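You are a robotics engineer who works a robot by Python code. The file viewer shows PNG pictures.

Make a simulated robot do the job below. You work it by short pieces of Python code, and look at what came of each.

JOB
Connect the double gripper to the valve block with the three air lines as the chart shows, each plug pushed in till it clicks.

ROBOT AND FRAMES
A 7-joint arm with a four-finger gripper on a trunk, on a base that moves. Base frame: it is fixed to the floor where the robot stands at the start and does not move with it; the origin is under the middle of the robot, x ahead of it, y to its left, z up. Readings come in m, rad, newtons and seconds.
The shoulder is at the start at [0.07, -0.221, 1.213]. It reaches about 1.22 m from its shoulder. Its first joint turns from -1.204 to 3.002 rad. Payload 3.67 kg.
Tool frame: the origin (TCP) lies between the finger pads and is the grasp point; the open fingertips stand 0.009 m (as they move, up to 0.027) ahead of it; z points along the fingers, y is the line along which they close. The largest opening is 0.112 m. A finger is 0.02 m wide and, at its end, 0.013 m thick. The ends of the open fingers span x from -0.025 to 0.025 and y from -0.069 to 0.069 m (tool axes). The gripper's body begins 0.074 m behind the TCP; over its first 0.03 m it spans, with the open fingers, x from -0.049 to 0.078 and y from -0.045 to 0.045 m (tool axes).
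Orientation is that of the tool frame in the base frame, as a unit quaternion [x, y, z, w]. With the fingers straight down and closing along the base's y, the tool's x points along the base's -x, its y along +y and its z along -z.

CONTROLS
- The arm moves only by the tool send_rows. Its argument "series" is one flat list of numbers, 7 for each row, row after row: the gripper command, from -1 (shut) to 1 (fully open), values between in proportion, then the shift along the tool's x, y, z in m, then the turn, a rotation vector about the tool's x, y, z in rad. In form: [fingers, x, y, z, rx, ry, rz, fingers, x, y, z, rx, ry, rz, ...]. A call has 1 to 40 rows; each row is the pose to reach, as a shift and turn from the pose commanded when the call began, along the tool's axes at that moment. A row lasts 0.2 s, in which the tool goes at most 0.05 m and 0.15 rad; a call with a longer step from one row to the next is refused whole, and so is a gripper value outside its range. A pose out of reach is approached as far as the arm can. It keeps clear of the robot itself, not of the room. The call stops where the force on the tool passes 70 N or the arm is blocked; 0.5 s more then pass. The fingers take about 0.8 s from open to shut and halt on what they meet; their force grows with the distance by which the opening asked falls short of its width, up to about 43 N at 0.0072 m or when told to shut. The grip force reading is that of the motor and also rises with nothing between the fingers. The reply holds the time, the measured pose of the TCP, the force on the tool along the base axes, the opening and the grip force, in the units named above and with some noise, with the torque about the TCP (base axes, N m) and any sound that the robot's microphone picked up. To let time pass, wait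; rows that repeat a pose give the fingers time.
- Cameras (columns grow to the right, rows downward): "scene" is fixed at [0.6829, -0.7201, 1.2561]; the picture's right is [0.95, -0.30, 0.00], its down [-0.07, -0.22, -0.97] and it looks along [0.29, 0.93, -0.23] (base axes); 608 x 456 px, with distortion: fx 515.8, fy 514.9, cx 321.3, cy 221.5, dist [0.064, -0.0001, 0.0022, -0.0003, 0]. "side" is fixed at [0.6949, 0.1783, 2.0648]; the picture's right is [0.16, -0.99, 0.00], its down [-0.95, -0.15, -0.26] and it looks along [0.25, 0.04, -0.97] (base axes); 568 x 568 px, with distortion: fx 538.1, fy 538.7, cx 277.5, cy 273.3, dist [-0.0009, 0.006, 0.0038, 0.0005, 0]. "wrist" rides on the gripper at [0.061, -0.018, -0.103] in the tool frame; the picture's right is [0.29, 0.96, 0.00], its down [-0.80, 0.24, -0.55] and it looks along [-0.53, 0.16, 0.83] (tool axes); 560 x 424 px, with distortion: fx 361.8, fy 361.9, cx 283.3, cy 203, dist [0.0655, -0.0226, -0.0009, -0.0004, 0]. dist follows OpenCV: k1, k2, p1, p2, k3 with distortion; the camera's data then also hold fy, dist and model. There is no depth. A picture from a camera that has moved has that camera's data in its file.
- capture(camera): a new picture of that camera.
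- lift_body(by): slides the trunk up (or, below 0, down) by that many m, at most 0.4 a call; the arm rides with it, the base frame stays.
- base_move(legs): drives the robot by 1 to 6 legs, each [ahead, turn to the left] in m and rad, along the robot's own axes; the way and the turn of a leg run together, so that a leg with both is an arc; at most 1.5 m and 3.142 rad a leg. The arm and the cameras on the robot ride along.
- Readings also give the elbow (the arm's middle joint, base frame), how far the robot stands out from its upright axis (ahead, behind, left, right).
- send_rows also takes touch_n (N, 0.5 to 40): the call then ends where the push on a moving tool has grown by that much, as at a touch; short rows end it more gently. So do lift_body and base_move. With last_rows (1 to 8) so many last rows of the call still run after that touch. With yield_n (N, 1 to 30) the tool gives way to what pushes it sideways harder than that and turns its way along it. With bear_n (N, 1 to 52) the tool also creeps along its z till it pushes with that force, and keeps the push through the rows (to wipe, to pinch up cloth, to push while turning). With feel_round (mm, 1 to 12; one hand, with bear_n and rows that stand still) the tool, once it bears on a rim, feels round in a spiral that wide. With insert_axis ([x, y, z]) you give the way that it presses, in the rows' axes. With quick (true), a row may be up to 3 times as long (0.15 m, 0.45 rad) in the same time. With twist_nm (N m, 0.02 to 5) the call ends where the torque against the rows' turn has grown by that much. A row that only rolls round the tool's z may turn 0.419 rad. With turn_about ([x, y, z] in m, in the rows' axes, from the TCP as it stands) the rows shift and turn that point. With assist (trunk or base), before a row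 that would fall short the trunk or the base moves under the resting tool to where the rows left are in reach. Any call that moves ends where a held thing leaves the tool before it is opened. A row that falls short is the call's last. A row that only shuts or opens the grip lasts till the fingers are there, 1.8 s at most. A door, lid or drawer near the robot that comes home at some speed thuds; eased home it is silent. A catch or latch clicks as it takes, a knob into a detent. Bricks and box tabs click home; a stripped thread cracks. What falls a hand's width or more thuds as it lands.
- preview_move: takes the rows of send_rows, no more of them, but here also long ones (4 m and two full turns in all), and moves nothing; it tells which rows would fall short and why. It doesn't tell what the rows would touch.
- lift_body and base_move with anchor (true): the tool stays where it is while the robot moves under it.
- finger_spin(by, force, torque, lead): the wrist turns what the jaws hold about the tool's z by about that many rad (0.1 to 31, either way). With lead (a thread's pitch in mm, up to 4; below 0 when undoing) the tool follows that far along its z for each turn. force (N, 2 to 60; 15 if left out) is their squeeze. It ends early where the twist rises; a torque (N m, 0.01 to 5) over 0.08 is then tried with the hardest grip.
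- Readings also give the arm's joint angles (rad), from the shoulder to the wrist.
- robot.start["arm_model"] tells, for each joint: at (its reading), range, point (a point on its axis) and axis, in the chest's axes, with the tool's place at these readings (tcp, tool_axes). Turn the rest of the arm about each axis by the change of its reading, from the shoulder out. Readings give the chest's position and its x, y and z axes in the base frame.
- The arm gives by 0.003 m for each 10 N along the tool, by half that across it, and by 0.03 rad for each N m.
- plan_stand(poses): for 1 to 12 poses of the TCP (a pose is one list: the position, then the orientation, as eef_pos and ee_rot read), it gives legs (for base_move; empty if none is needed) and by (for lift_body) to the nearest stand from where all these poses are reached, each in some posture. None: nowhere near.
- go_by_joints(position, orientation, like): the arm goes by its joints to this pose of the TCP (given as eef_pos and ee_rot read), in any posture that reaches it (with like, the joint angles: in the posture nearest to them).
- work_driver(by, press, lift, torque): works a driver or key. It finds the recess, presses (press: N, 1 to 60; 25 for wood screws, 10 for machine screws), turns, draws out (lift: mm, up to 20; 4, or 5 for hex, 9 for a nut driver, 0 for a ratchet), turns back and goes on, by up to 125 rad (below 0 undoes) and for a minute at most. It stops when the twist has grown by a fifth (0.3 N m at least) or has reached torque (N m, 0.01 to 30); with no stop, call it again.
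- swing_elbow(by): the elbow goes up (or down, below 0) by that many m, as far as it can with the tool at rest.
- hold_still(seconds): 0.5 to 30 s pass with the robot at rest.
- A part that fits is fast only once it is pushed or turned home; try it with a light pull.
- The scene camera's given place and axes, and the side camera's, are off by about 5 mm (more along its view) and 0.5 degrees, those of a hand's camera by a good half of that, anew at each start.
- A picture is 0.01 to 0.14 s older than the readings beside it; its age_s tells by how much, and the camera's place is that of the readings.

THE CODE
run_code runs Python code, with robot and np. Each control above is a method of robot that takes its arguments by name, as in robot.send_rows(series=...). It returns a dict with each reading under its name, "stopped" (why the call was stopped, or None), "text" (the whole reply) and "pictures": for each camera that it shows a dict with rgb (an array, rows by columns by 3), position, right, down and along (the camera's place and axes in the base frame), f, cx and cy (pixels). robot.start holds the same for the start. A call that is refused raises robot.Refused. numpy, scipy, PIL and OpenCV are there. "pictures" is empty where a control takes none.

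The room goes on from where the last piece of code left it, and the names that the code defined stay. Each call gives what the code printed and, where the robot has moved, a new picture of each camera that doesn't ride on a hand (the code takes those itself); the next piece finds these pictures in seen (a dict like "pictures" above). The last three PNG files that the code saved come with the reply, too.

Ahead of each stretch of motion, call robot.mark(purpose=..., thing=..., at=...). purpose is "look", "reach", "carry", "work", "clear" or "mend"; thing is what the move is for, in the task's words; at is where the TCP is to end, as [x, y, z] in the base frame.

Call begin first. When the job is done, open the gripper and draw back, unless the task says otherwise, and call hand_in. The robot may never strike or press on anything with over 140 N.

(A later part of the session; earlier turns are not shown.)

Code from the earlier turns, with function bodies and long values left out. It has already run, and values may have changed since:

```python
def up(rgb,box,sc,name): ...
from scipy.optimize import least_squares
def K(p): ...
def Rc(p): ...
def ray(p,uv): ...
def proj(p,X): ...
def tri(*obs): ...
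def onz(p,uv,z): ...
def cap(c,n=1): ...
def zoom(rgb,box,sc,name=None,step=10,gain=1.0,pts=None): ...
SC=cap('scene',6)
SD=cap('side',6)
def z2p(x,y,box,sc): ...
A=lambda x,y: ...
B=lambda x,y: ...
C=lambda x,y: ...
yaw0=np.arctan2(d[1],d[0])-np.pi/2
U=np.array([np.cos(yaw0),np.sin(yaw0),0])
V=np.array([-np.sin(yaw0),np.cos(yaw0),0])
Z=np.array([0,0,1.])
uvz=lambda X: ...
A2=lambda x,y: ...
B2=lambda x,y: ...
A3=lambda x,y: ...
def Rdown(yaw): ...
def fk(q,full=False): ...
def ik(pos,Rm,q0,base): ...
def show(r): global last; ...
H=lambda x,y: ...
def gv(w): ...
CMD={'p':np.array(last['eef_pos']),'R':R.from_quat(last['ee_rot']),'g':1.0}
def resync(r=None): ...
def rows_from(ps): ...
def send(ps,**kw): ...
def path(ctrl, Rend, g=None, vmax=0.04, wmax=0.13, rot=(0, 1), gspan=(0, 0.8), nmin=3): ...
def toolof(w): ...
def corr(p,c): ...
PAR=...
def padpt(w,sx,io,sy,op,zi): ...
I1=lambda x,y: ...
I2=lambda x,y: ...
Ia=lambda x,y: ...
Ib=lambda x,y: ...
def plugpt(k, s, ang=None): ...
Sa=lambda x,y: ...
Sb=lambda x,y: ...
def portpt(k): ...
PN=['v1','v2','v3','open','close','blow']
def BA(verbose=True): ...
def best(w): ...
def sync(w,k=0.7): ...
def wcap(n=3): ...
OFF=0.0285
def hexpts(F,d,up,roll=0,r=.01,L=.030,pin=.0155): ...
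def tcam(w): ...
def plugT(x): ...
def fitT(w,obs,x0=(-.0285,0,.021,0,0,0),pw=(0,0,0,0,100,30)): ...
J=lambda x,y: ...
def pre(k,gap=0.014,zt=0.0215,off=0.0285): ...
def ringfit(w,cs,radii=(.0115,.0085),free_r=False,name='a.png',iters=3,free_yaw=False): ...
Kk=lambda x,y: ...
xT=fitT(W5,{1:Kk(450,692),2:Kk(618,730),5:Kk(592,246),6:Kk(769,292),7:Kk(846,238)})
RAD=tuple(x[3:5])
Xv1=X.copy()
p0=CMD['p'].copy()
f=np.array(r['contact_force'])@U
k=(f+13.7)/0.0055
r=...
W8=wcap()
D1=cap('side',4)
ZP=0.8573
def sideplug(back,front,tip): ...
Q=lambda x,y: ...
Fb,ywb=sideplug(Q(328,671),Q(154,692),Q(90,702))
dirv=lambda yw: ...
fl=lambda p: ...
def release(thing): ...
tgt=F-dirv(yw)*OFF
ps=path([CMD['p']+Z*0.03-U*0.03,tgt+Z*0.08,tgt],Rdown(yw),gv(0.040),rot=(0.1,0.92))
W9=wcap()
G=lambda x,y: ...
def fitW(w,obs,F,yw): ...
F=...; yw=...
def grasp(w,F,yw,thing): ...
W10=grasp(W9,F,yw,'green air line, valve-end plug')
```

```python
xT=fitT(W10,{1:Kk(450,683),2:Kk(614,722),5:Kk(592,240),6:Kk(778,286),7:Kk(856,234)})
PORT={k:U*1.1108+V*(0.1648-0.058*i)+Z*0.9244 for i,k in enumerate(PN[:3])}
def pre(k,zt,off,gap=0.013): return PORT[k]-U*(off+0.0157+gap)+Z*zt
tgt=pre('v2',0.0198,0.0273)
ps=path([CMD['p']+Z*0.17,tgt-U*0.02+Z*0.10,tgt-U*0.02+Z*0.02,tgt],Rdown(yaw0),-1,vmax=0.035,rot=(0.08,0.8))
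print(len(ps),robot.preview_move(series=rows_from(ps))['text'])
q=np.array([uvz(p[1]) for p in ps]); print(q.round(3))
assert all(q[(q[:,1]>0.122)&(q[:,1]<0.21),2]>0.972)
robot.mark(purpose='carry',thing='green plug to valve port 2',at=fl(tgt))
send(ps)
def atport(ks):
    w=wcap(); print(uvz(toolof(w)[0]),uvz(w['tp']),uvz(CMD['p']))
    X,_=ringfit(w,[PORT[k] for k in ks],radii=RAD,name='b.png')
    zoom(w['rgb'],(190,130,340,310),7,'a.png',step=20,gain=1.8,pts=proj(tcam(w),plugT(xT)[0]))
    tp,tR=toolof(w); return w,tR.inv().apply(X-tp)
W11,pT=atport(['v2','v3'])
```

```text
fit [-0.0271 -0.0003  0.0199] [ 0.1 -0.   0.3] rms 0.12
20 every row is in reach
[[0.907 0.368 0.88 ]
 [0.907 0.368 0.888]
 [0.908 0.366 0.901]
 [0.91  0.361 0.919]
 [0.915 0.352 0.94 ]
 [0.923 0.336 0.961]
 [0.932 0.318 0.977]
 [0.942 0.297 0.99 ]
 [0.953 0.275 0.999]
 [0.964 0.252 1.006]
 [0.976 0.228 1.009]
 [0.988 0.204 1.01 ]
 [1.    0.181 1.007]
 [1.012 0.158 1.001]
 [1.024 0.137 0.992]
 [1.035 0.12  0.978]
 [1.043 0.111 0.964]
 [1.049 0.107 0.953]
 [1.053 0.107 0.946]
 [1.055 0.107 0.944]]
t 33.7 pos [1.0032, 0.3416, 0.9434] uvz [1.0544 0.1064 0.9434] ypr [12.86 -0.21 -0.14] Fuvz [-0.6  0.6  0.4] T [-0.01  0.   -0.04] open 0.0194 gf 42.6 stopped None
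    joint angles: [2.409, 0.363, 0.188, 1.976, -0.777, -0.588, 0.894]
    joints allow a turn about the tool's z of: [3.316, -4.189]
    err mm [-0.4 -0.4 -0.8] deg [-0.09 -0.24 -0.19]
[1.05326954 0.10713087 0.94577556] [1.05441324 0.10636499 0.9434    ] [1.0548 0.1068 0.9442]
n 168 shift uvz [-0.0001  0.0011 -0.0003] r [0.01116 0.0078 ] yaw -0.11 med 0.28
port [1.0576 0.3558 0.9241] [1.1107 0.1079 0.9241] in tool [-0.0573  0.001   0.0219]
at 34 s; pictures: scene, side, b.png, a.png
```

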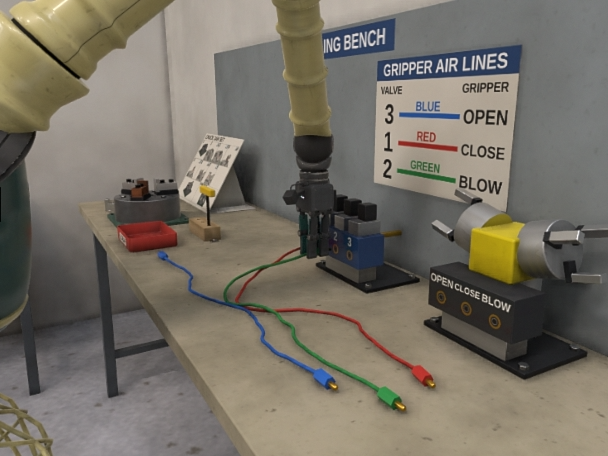

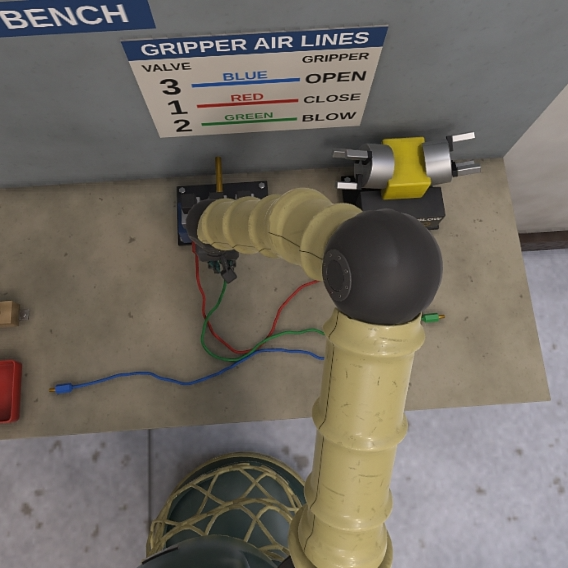

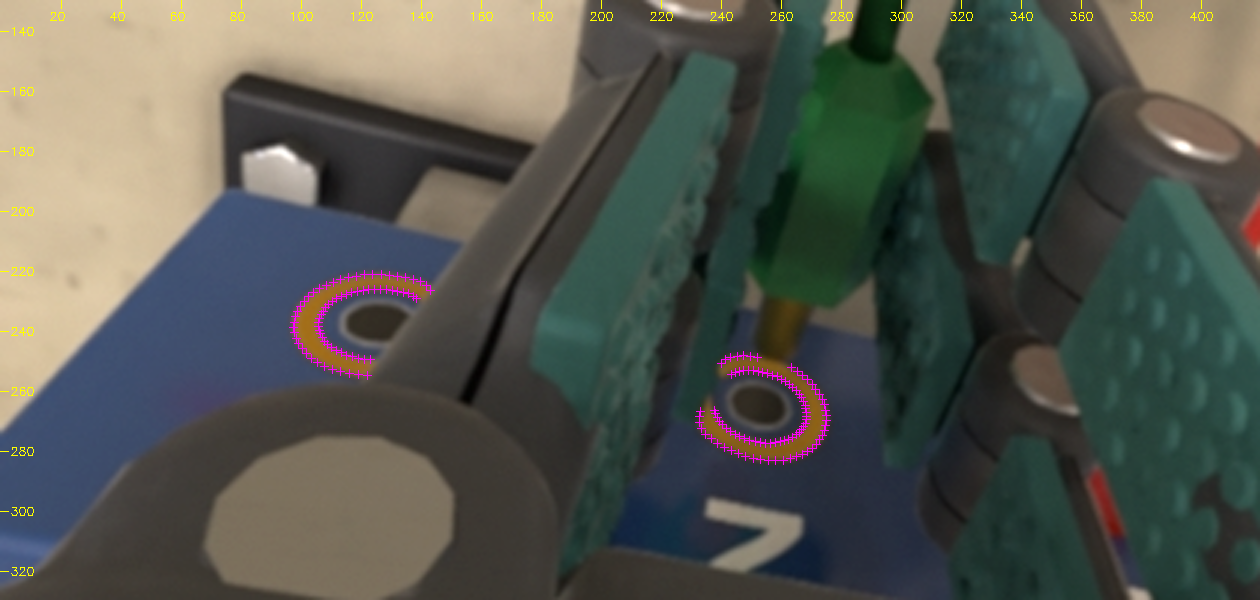

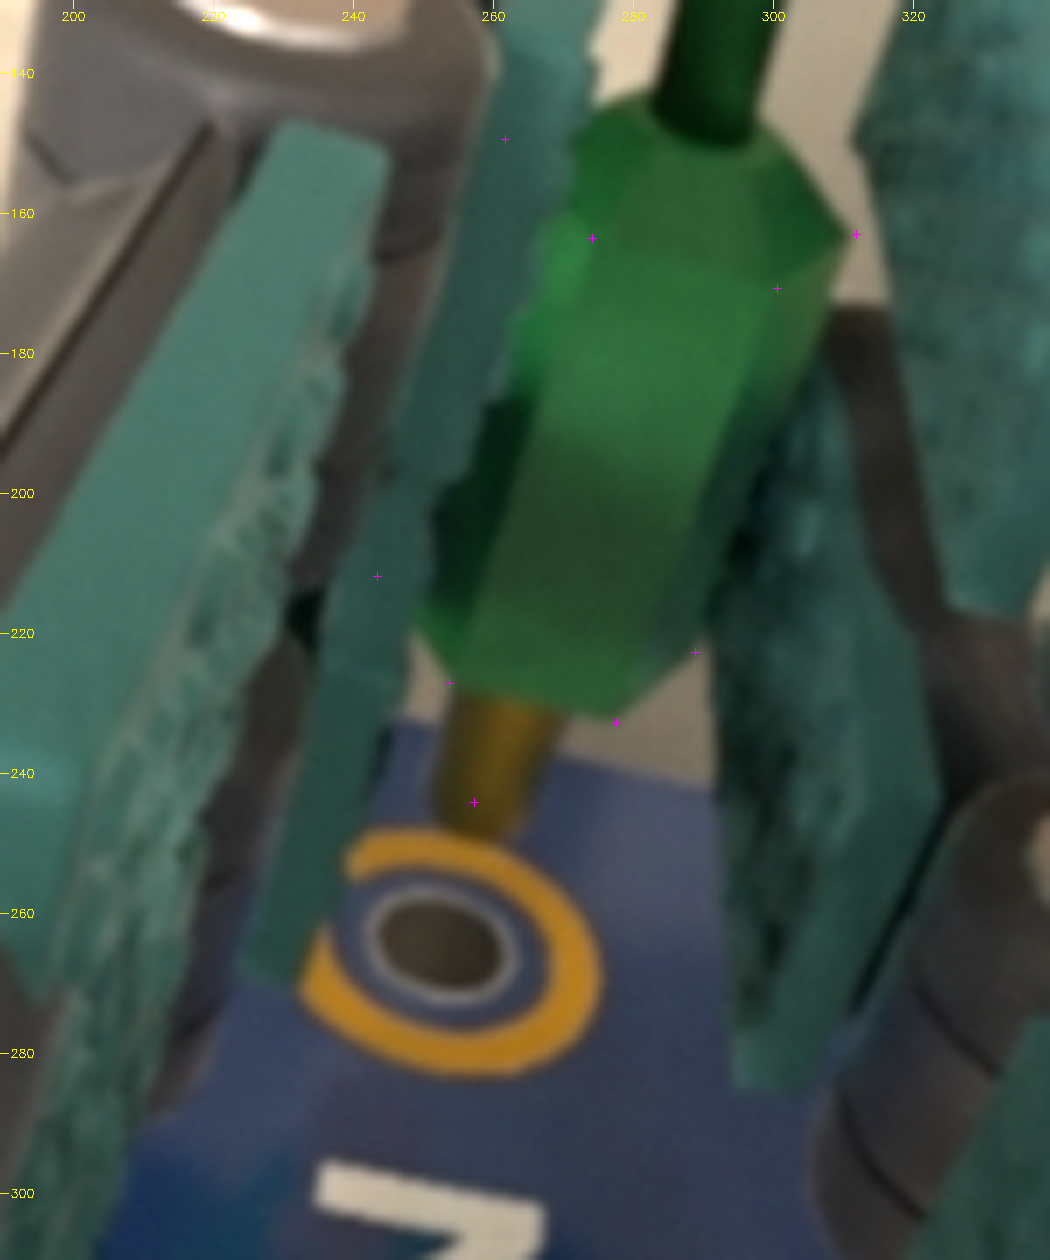

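```python
def insert(pT,thing,dz,dv,front,over=0.0065):
    L=-pT[0]-front; p0=CMD['p']+Z*dz+V*dv
    ss=list(np.linspace(0,L-0.0157,4)[1:])+list(np.linspace(L-0.0157,L+over,9)[1:])
    robot.mark(purpose='work',thing='push '+thing,at=fl(p0+U*L))
    r=send([(-1,p0+U*s,CMD['R']) for s in ss],touch_n=28)
    ok='snap' in r['text'] or 'click' in r['text']
    if ok:
        f=-np.array(r['contact_force'])@U; back=(f+5.5)/2200; p1=CMD['p'].copy()
        robot.mark(purpose='work',thing='light pull to check '+thing,at=fl(r['eef_pos']))
        send([(-1,p1-U*back*s,CMD['R']) for s in (.4,.75,1)])
    w=wcap(); print(ok,uvz(toolof(w)[0]),uvz(w['tp']),uvz(CMD['p']))
    zoom(w['rgb'],(60,100,480,330),3,'a.png',step=20,gain=1.8,pts=proj(tcam(w),plugT(xT)[0]))
    return w
W12=insert(pT,'green plug in valve port 2',-0.0013,0.0008,0.0273)
D2=cap('side',4); zoom(D2['rgb'],(40,320,140,400),10,'b.png',gain=1.4)
```

```text
t 36.2 pos [1.0318, 0.3494, 0.9438] uvz [1.084  0.1075 0.9438] ypr [12.74  0.62 -0.39] Fuvz [-21.2  -4.6  -0.3] T [-0.02  0.27 -0.09] open 0.0194 gf 43.0 stopped None
    joint angles: [2.365, 0.379, 0.211, 1.888, -0.747, -0.648, 0.84]
    joints allow a turn about the tool's z of: [3.316, -4.189]
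    heard: snap
    err mm [-7.2 -0.1  0.9] deg [-0.52  0.52 -0.3 ]
t 37.0 pos [1.0298, 0.3489, 0.9436] uvz [1.082  0.1075 0.9436] ypr [12.97 -0.34 -0.04] Fuvz [11.2  0.8 -2.2] T [-0.   -0.13 -0.03] open 0.0191 gf 42.3 stopped None
    joint angles: [2.379, 0.37, 0.199, 1.906, -0.756, -0.618, 0.85]
    joints allow a turn about the tool's z of: [3.316, -4.189]
    err mm [ 2.8 -0.1  0.7] deg [ 0.04 -0.34 -0.07]
True [1.0838289  0.10683958 0.94373091] [1.08197449 0.10747305 0.9436    ] [1.07913997 0.1076     0.9429    ]
at 37 s; pictures: scene, side, a.png, b.png
```

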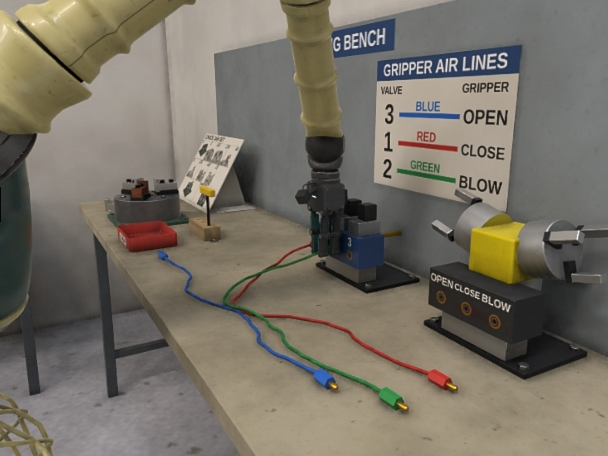

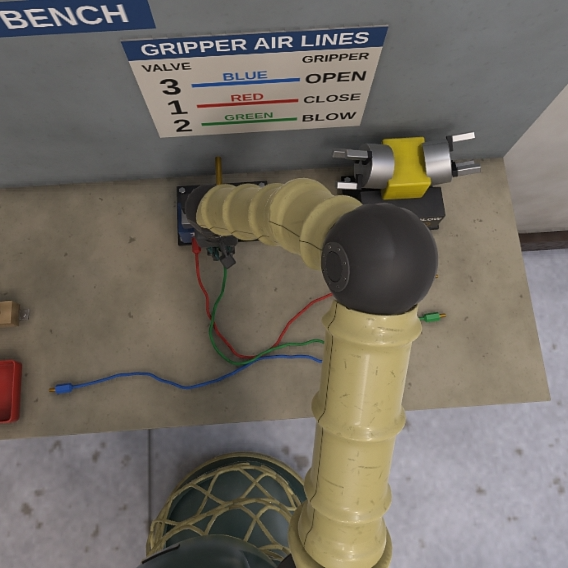

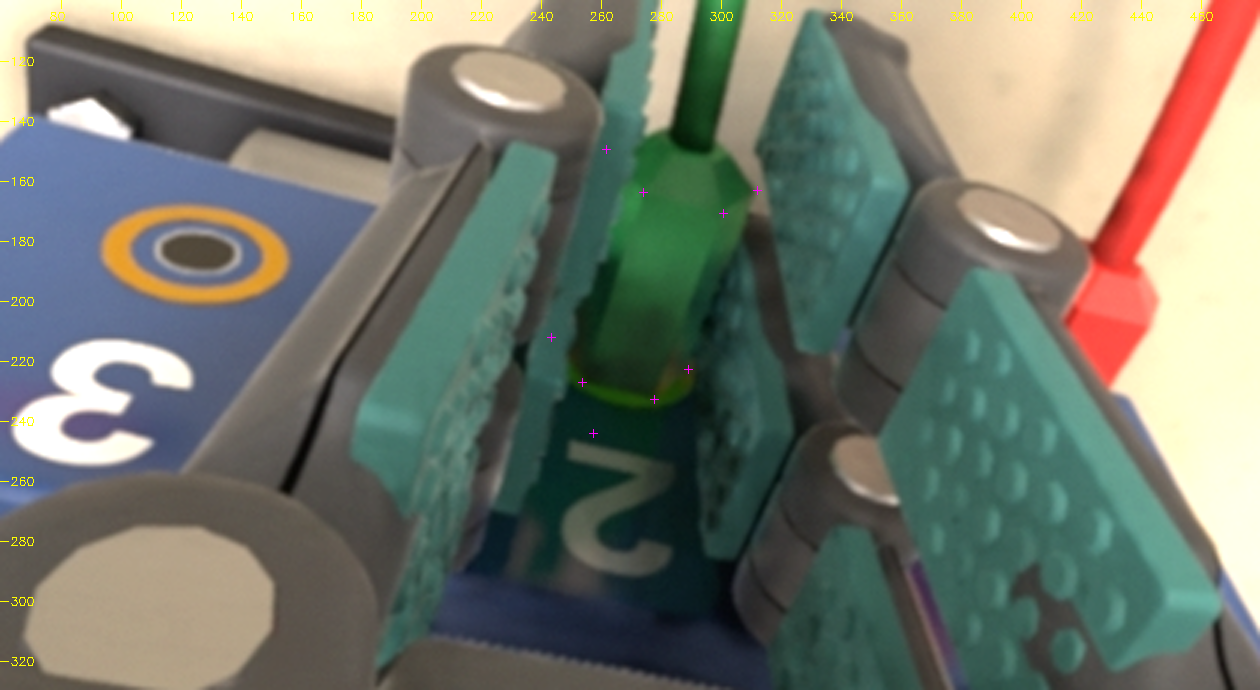

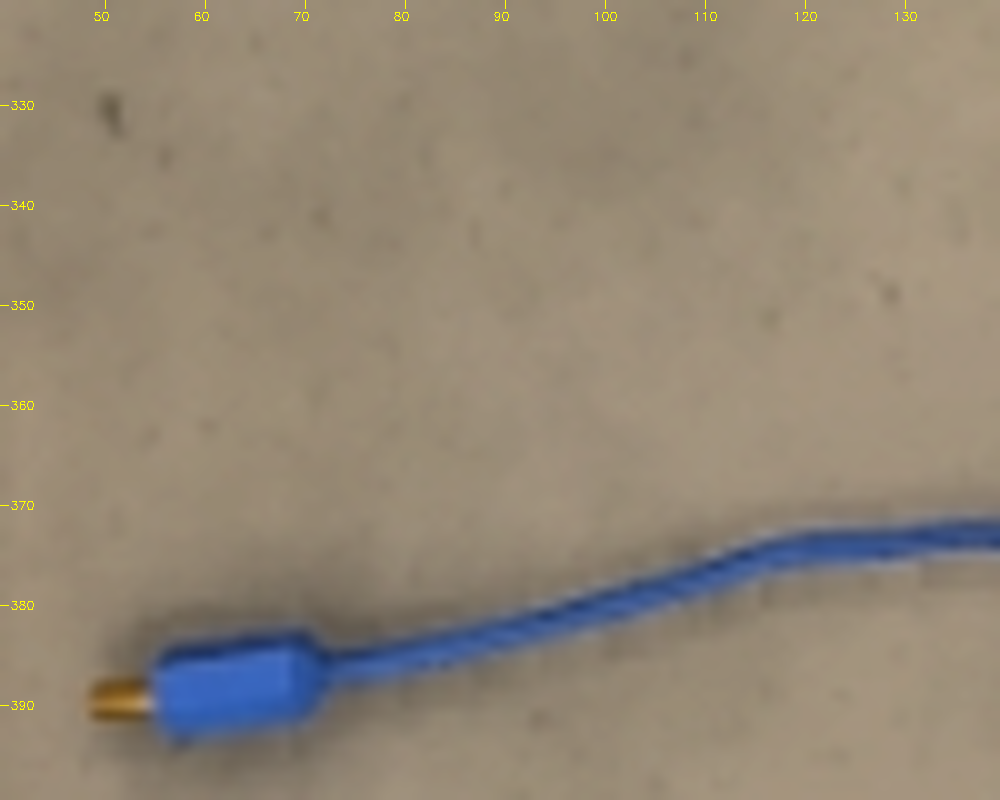

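```python
release('green plug in valve port 2')
F,yw=Fb,ywb
tgt=F-dirv(yw)*OFF; tgt[2]=0.908
ps=path([CMD['p']+Z*0.035-U*0.03,tgt+Z*0.10,tgt],Rdown(yw),gv(0.040),rot=(0.1,0.92))
pv=robot.preview_move(series=rows_from(ps))['text']; print(pv); assert 'every row' in pv
robot.mark(purpose='reach',thing='blue air line, valve-end plug',at=fl(tgt))
send(ps)
W13=wcap(); print(uvz(toolof(W13)[0]),uvz(W13['tp']),uvz(CMD['p']))
zoom(W13['rgb'],(190,70,360,240),6,'a.png',step=20,gain=1.5,pts=proj(corr(W13,PAR['w']),hexpts(F,dirv(yw),Z)))
```

```text
t 39.5 pos [1.0208, 0.3462, 0.9732] uvz [1.0726 0.1069 0.9732] ypr [12.86 -0.03  0.23] Fuvz [-0.2 -0.6 -0.1] T [-0.01 -0.02 -0.02] open 0.0357 gf 0.0 stopped None
    joint angles: [2.433, 0.38, 0.201, 1.934, -0.731, -0.651, 0.834]
    joints allow a turn about the tool's z of: [3.316, -4.189]
    err mm [ 0.5 -0.7  2.3] deg [ 0.23  0.03 -0.19]
every row is in reach
t 44.1 pos [0.6864, 0.6325, 0.9089] uvz [0.8114 0.4613 0.9089] ypr [105.94   0.44  -0.18] Fuvz [ 0.3 -0.1  0.4] T [-0.01  0.02  0.01] open 0.0387 gf 0.1 stopped None
    joint angles: [2.203, -0.068, 0.771, 1.969, -1.052, -0.67, 0.19]
    joints allow a turn about the tool's z of: [1.571, -3.316]
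    err mm [0.4 0.8 0.9] deg [-0.37 -0.3  -0.33]
[0.8109522 0.4625774 0.910479 ] [0.81144328 0.46126025 0.9089    ] [0.81107156 0.46043688 0.908     ]
at 44 s; pictures: scene, side, a.png
```

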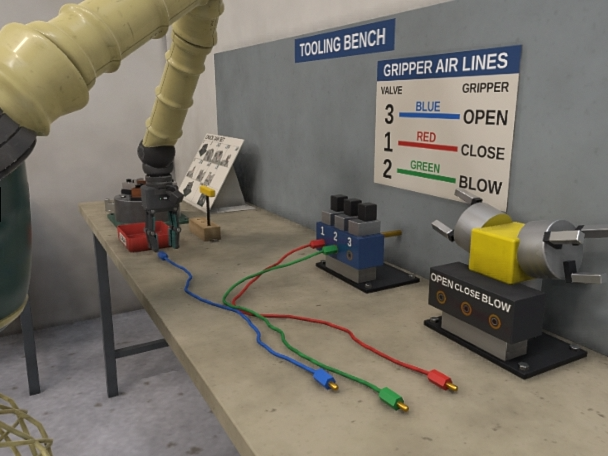

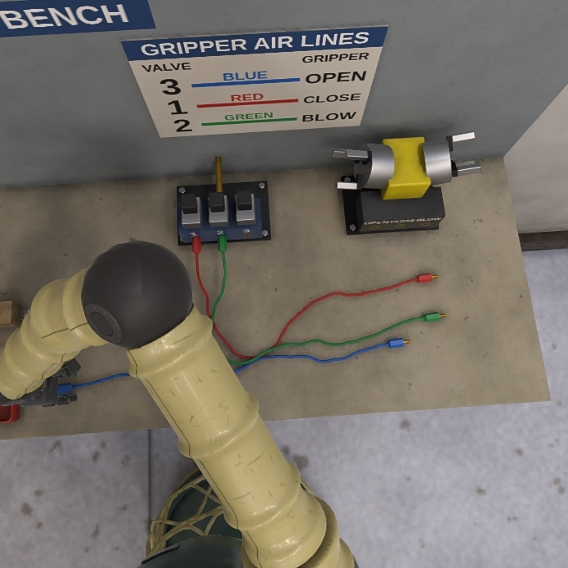

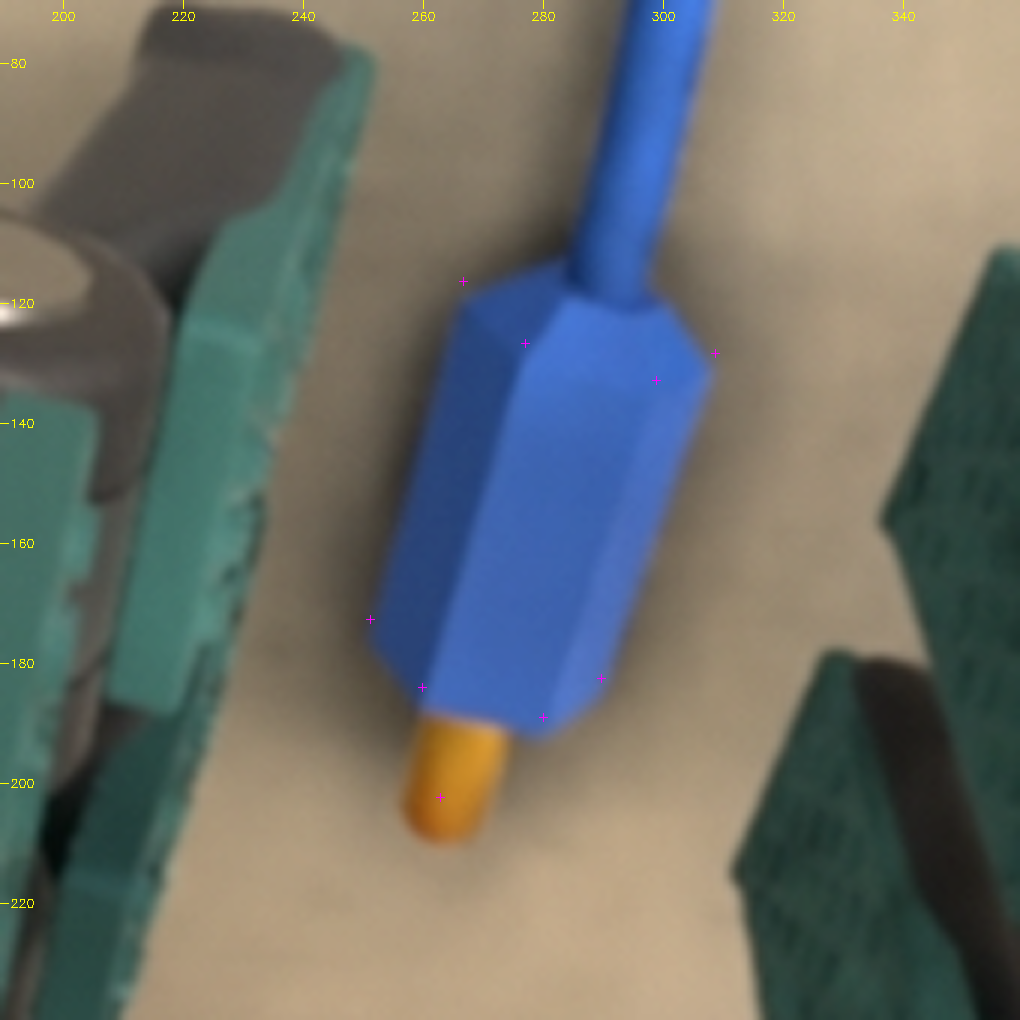

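```python
F,yw=fitW(W13,{0:G(368,638),1:G(421,708),2:G(546,739),3:G(603,697),4:G(461,303),5:G(522,362),7:G(715,372)},F,yw)
OFF=0.029
W14=grasp(W13,F,yw,'blue air line, valve-end plug')
```

```text
plug [0.6773 0.6604 0.8579] [106.8  -0.4] rms 0.7
target [0.68615076 0.63128909 0.87673614] [0.81092717 0.46013684 0.87673614]
t 46.4 pos [0.6879, 0.631, 0.8775] uvz [0.8126 0.4595 0.8775] ypr [106.51   0.25  -0.05] Fuvz [-0.5 -0.6  0. ] T [ 0.02 -0.03  0.03] open 0.0191 gf 42.7 stopped None
    mean force: [0.13, 0.02, 0.25]
    joint angles: [2.161, -0.091, 0.74, 1.958, -1.098, -0.634, 0.213]
    joints allow a turn about the tool's z of: [1.396, -3.316]
    err mm [ 1.6 -0.7  0.8] deg [-0.23 -0.12 -0.28]
[0.81296079 0.46215914 0.87836918] [0.81256602 0.45946041 0.8775    ] [0.81092717 0.46013684 0.87673614]
at 46 s; pictures: scene, side, a.png
```

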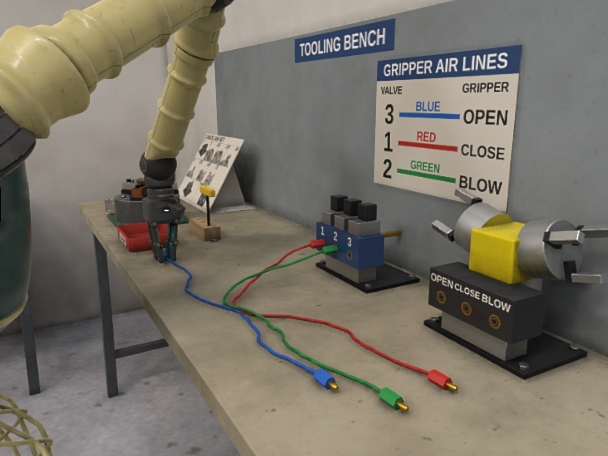

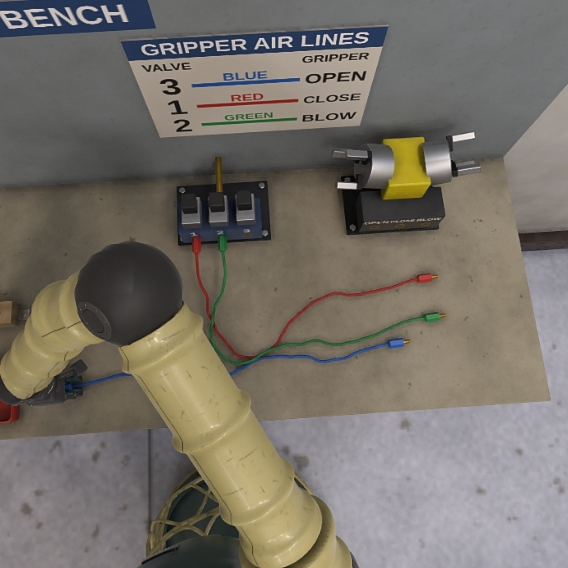

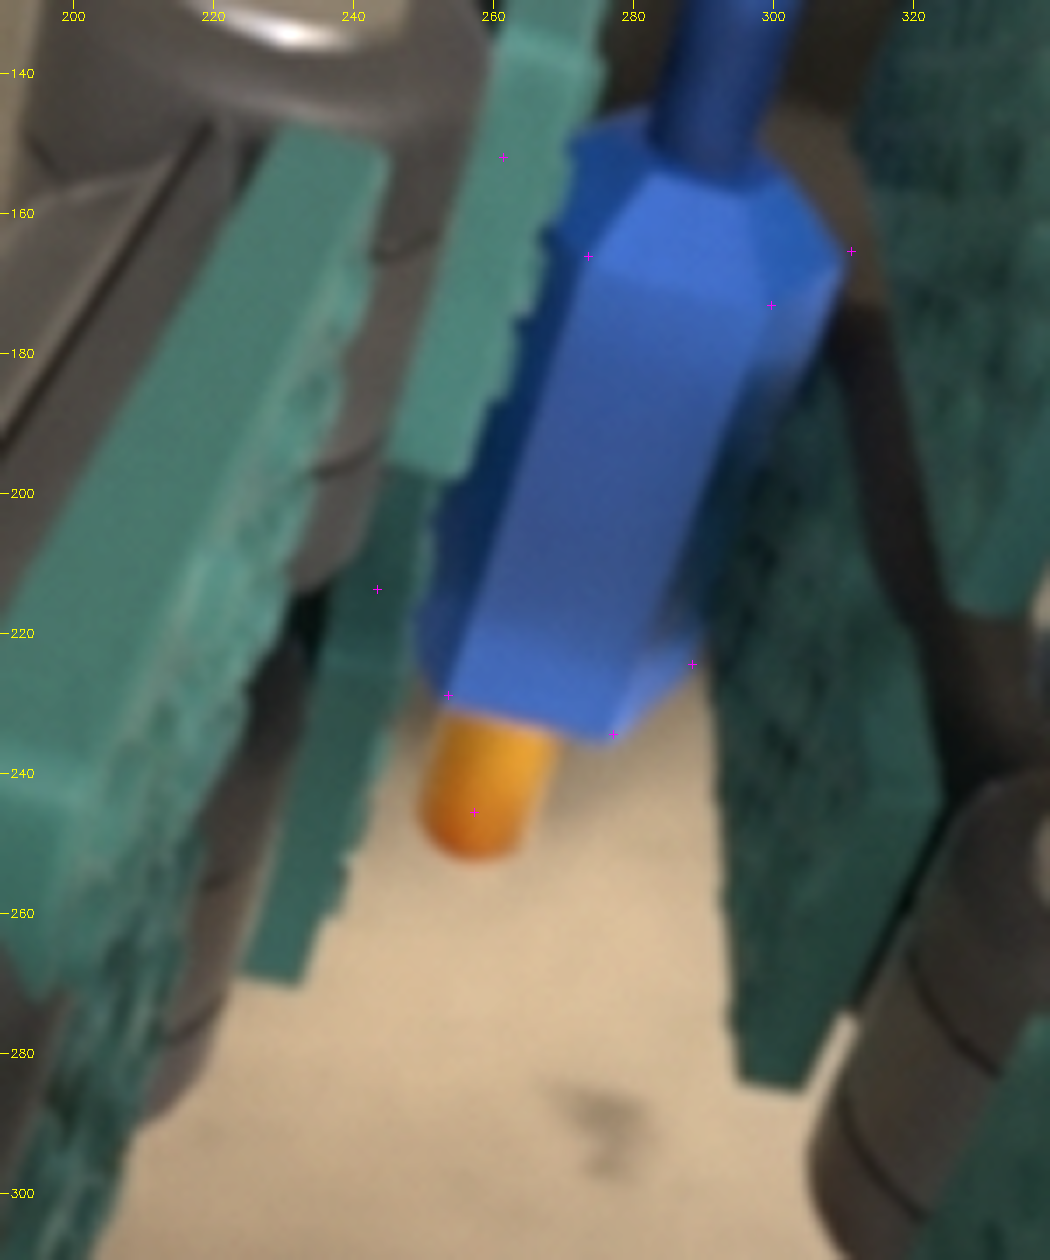

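```python
xT=fitT(W14,{1:Kk(444,703),2:Kk(610,746),5:Kk(586,267),6:Kk(767,315),7:Kk(848,259)})
tgt=pre('v3',0.0202,-xT[0])-Z*0.001+V*0.0006
ps=path([CMD['p']+Z*0.14,U*1.02+V*0.36+Z*1.03,tgt-U*0.02+Z*0.11,tgt-U*0.02+Z*0.03,tgt],Rdown(yaw0),-1,vmax=0.038,rot=(0.08,0.8))
pv=robot.preview_move(series=rows_from(ps))['text']; print(len(ps),pv); assert 'every row' in pv
q=np.array([uvz(p[1]) for p in ps]); print(q[-10:].round(3))
assert all(q[(q[:,1]>0.064)&(q[:,1]<0.21),2]>0.972)
robot.mark(purpose='carry',thing='blue plug to valve port 3',at=fl(tgt))
send(ps)
W15,pT=atport(['v3'])
```

```text
fit [-0.0288 -0.0001  0.0199] [0.  0.  0.1] rms 0.15
24 every row is in reach
[[0.997 0.201 1.018]
 [1.008 0.171 1.016]
 [1.018 0.14  1.011]
 [1.026 0.11  1.004]
 [1.033 0.083 0.993]
 [1.039 0.064 0.98 ]
 [1.044 0.053 0.965]
 [1.048 0.05  0.953]
 [1.052 0.049 0.946]
 [1.053 0.049 0.944]]
t 51.7 pos [1.0154, 0.2854, 0.9456] uvz [1.0536 0.0489 0.9456] ypr [12.74  0.    0.  ] Fuvz [-0.4 -0.7 -0.8] T [-0.   -0.02  0.01] open 0.0199 gf 42.6 stopped None
    joint angles: [2.447, 0.436, 0.113, 2.002, -0.803, -0.583, 0.826]
    joints allow a turn about the tool's z of: [3.491, -4.189]
    err mm [ 0.3 -0.5  2. ] deg [ 0.   0.  -0.3]
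[1.0538507  0.04845509 0.94586778] [1.05361419 0.04886159 0.9456    ] [1.05329262 0.0494     0.9436    ]
n 94 shift uvz [ 0.0008  0.0004 -0.0004] r [0.01116 0.0078 ] yaw 0.0 med 0.2
port [1.0719 0.2988 0.924 ] [1.1116 0.0492 0.924 ] in tool [-0.0577  0.001   0.022 ]
at 52 s; pictures: scene, side, b.png, a.png
```

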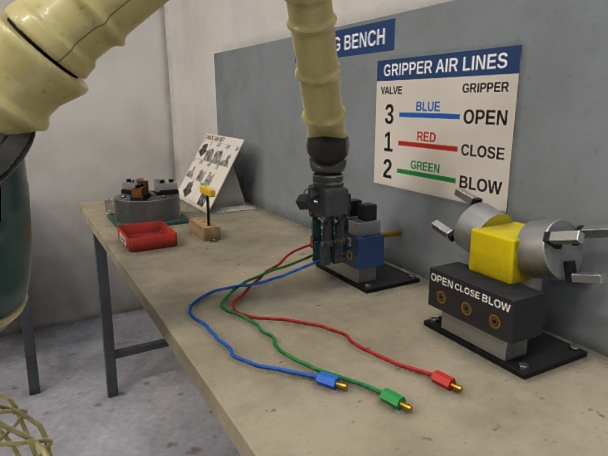

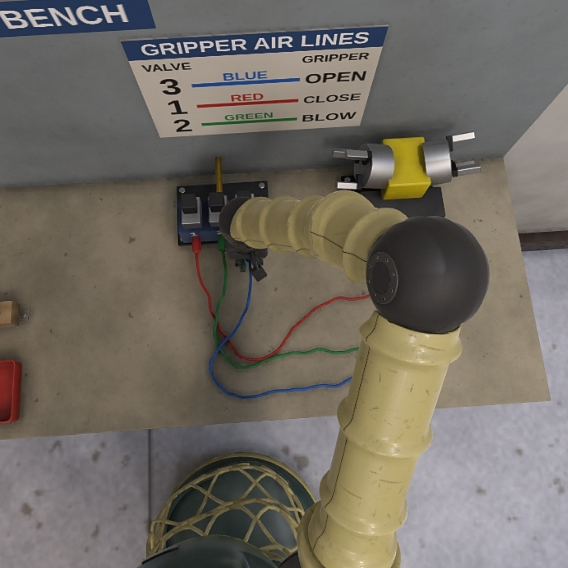

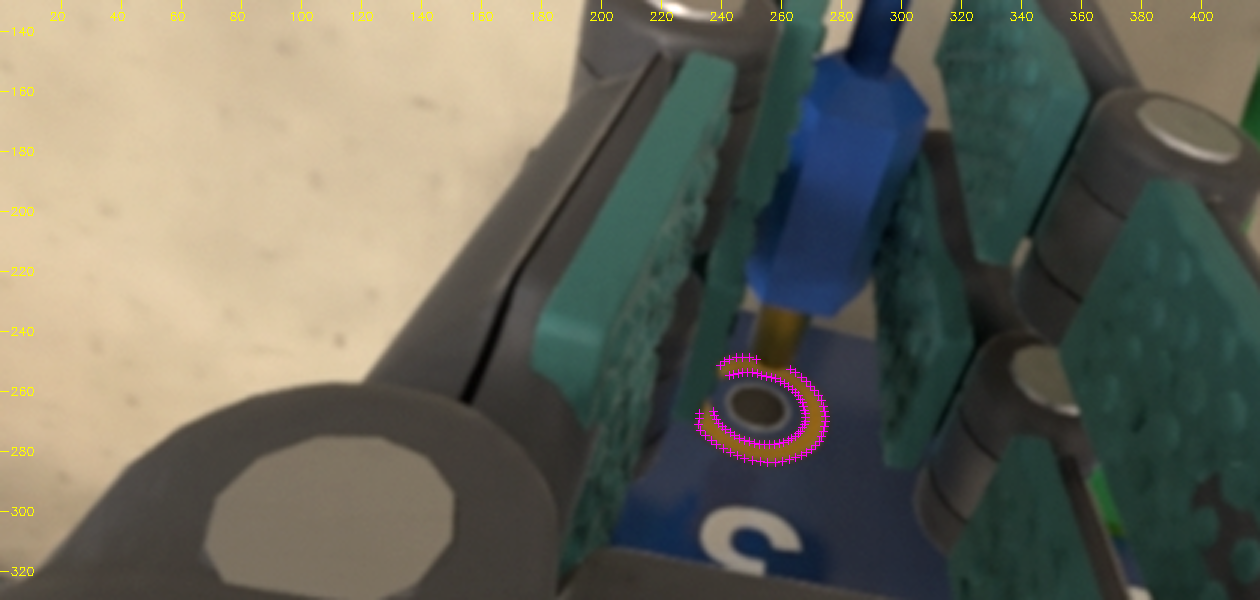

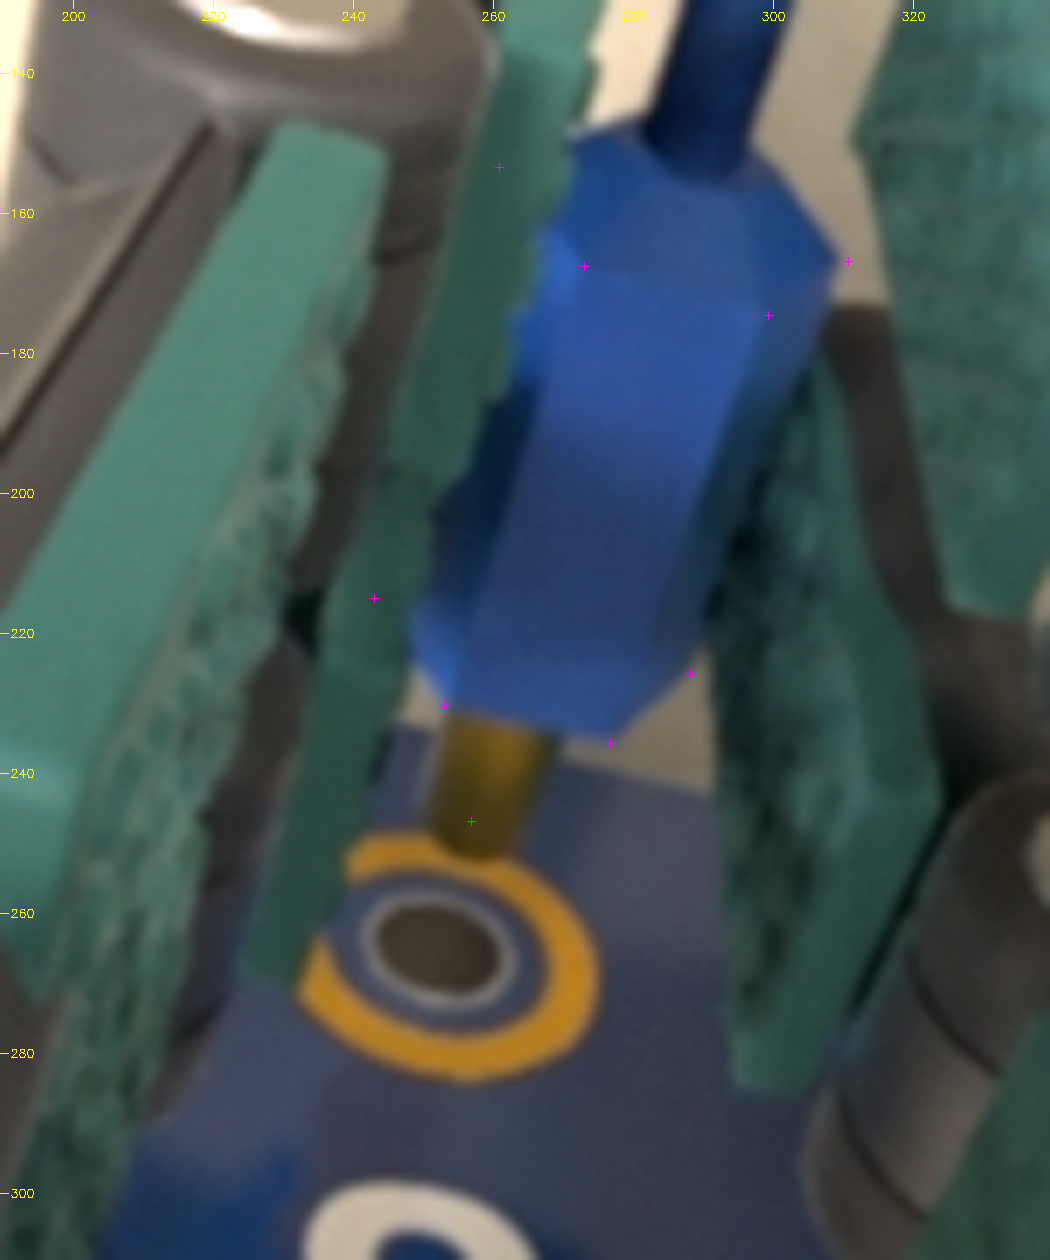

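```python
def insert(pT,thing,dz,dv,front,over=0.0062):
    L=-pT[0]-front; p0=CMD['p']+Z*dz+V*dv
    ss=list(np.linspace(0,L-0.0157,4)[1:])+list(np.linspace(L-0.0157,L+over,9)[1:])
    robot.mark(purpose='work',thing='push '+thing,at=fl(p0+U*L))
    r=send([(-1,p0+U*s,CMD['R']) for s in ss],touch_n=28)
    ok='snap' in r['text'] or 'click' in r['text']
    if ok:
        f=-np.array(r['contact_force'])@U; p1=CMD['p'].copy(); back=(f/2700+(p1-r['eef_pos'])@U)/2+0.0028
        robot.mark(purpose='work',thing='light pull to check '+thing,at=fl(r['eef_pos']))
        send([(-1,p1-U*back*s,CMD['R']) for s in (.4,.75,1)])
    w=wcap(); print(ok,uvz(toolof(w)[0]),uvz(w['tp']),uvz(CMD['p']))
    zoom(w['rgb'],(60,100,480,330),3,'a.png',step=20,gain=1.8,pts=proj(tcam(w),plugT(xT)[0]))
    return w
W16=insert(pT,'blue plug in valve port 3',-0.0012,0.0003,0.0288)
S3=cap('scene',5); zoom(S3['rgb'],(400,350,480,410),14,'b.png',gain=1.3)
```

```text
t 54.1 pos [1.0433, 0.293, 0.9445] uvz [1.0825 0.05   0.9445] ypr [12.74  0.35 -0.08] Fuvz [-17.1   1.3   3.1] T [0.02 0.15 0.  ] open 0.0199 gf 42.7 stopped None
    joint angles: [2.407, 0.459, 0.145, 1.922, -0.791, -0.637, 0.789]
    joints allow a turn about the tool's z of: [3.491, -4.014]
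    heard: snap
    err mm [-5.9  0.3  2.1] deg [-0.15  0.33 -0.3 ]
t 54.9 pos [1.0431, 0.2929, 0.9442] uvz [1.0823 0.0499 0.9442] ypr [12.86 -0.11 -0.01] Fuvz [ 8.   2.5 -3.2] T [ 0.08 -0.04  0.07] open 0.0199 gf 43.5 stopped None
    joint angles: [2.416, 0.452, 0.136, 1.936, -0.796, -0.618, 0.796]
    joints allow a turn about the tool's z of: [3.491, -4.014]
    err mm [2.8 0.2 1.8] deg [ 0.01 -0.11 -0.19]
True [1.08144744 0.04997426 0.94413512] [1.08229219 0.04991622 0.9442    ] [1.07949256 0.0497     0.9424    ]
at 55 s; pictures: scene, side, a.png, b.png
```

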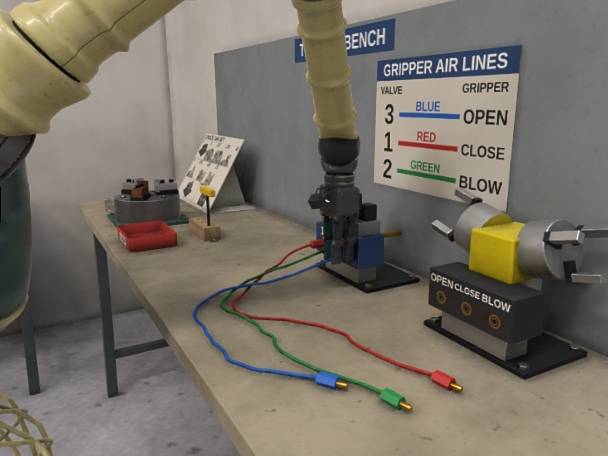

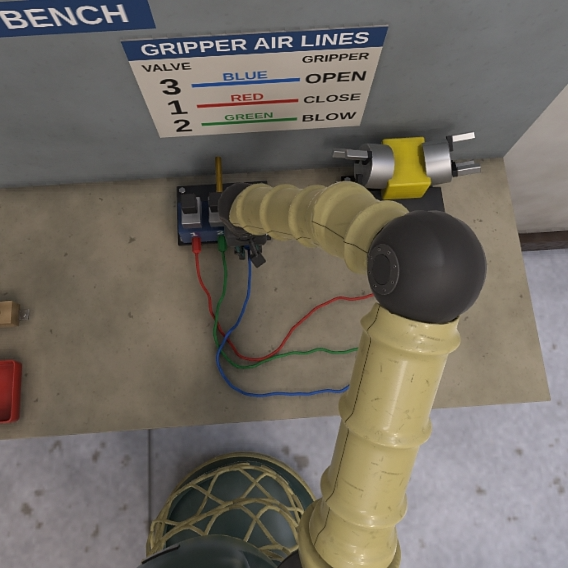

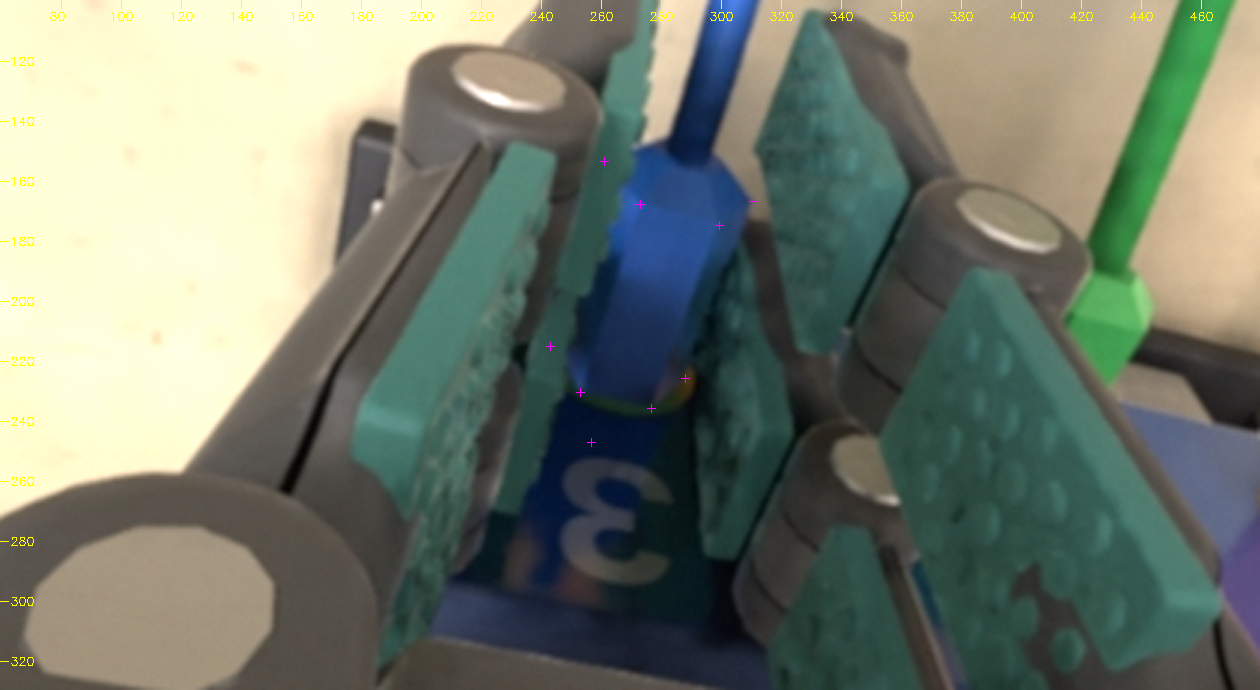

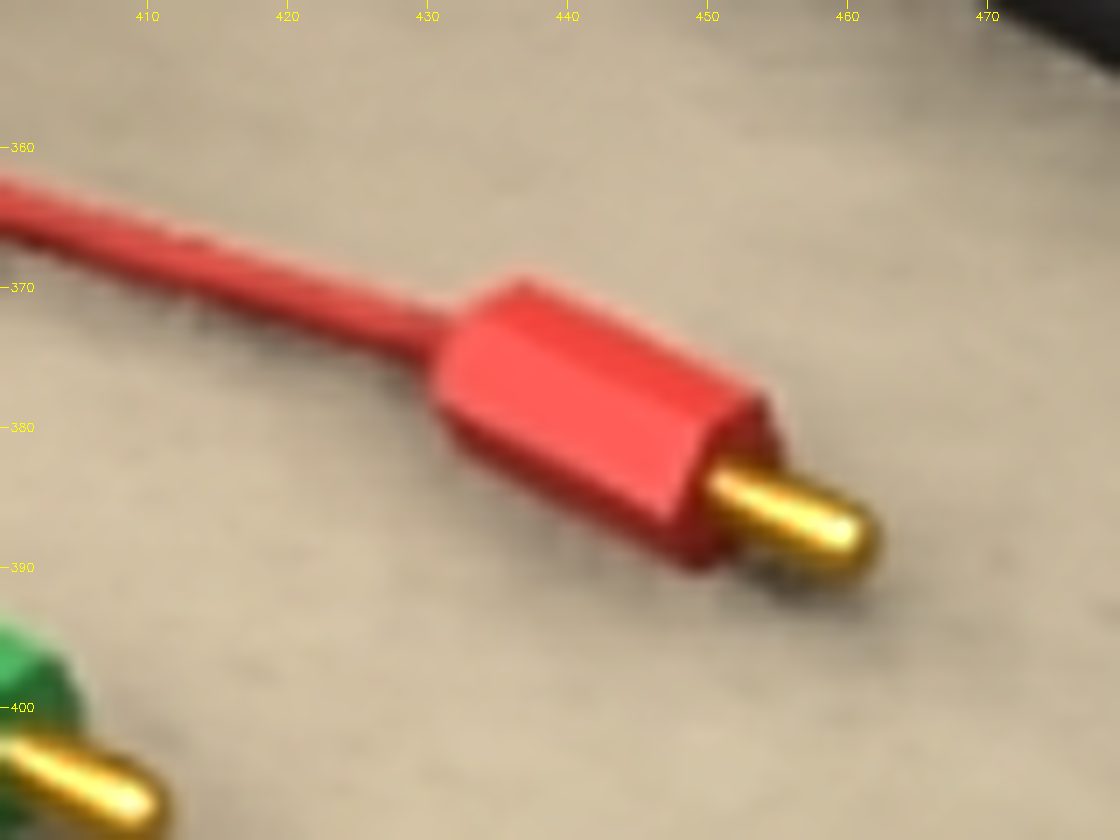

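```python
def sceneplug(back,front,tipc):
    c=corr(SC,PAR['sc']); a,b,t=[onz(c,q,ZP) for q in (back,front,tipc)]; d=(t-a)/np.linalg.norm(t-a)
    F=(a+d*.030+b+t-d*0.0125)/3; yw=np.arctan2(d[1],d[0]); print('plug',F.round(4),uvz(F).round(4),np.degrees(yw).round(1),np.linalg.norm(t-a)); return F,yw
Q=lambda x,y:z2p(x,y,(400,350),14)
F,yw=sceneplug(Q(490,368),Q(724,482),Q(845,540))
release('blue plug in valve port 3')
tgt=F-dirv(yw)*OFF; tgt[2]=0.908
ps=path([CMD['p']+Z*0.025-U*0.05,tgt+Z*0.09,tgt],Rdown(yw),gv(0.040),rot=(0.1,0.92))
pv=robot.preview_move(series=rows_from(ps))['text']; print(pv); assert 'every row' in pv
robot.mark(purpose='reach',thing='red air line, gripper-end plug',at=fl(tgt))
send(ps)
W17=wcap(); print(uvz(toolof(W17)[0]),uvz(W17['tp']),uvz(CMD['p']))
zoom(W17['rgb'],(190,70,360,240),6,'a.png',step=20,gain=1.3,pts=proj(corr(W17,PAR['w']),hexpts(F,dirv(yw),Z)))
```

```text
plug [ 1.0671 -0.1349  0.8573] [ 1.0091 -0.3723  0.8573] -66.1 0.043199093494058864
t 57.5 pos [1.0321, 0.2904, 0.9714] uvz [1.071  0.05   0.9714] ypr [12.86 -0.24  0.09] Fuvz [-0.4 -0.6  0. ] T [0.06 0.03 0.  ] open 0.0354 gf 0.0 stopped None
    joint angles: [2.471, 0.454, 0.131, 1.962, -0.775, -0.644, 0.787]
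    joints allow a turn about the tool's z of: [3.491, -4.014]
    err mm [-1.5  0.3  1. ] deg [ 0.14 -0.21 -0.19]
every row is in reach
t 61.8 pos [1.0546, -0.11, 0.9068] uvz [ 1.0026 -0.3452  0.9068] ypr [-66.17   0.16   0.03] Fuvz [-0.3  0.5 -1. ] T [-0.03  0.02  0.02] open 0.0388 gf 0.1 stopped None
    joint angles: [2.674, 0.7, -0.583, 1.93, -0.527, -0.475, 1.312]
    joints allow a turn about the tool's z of: [3.142, -4.712]
    err mm [-1.1 -1.4 -1.2] deg [ 0.16  0.03 -0.08]
[ 1.00187656 -0.34335244  0.90831345] [ 1.00256152 -0.34518336  0.9068    ] [ 1.00366521 -0.34383303  0.908     ]
at 62 s; pictures: scene, side, a.png
```

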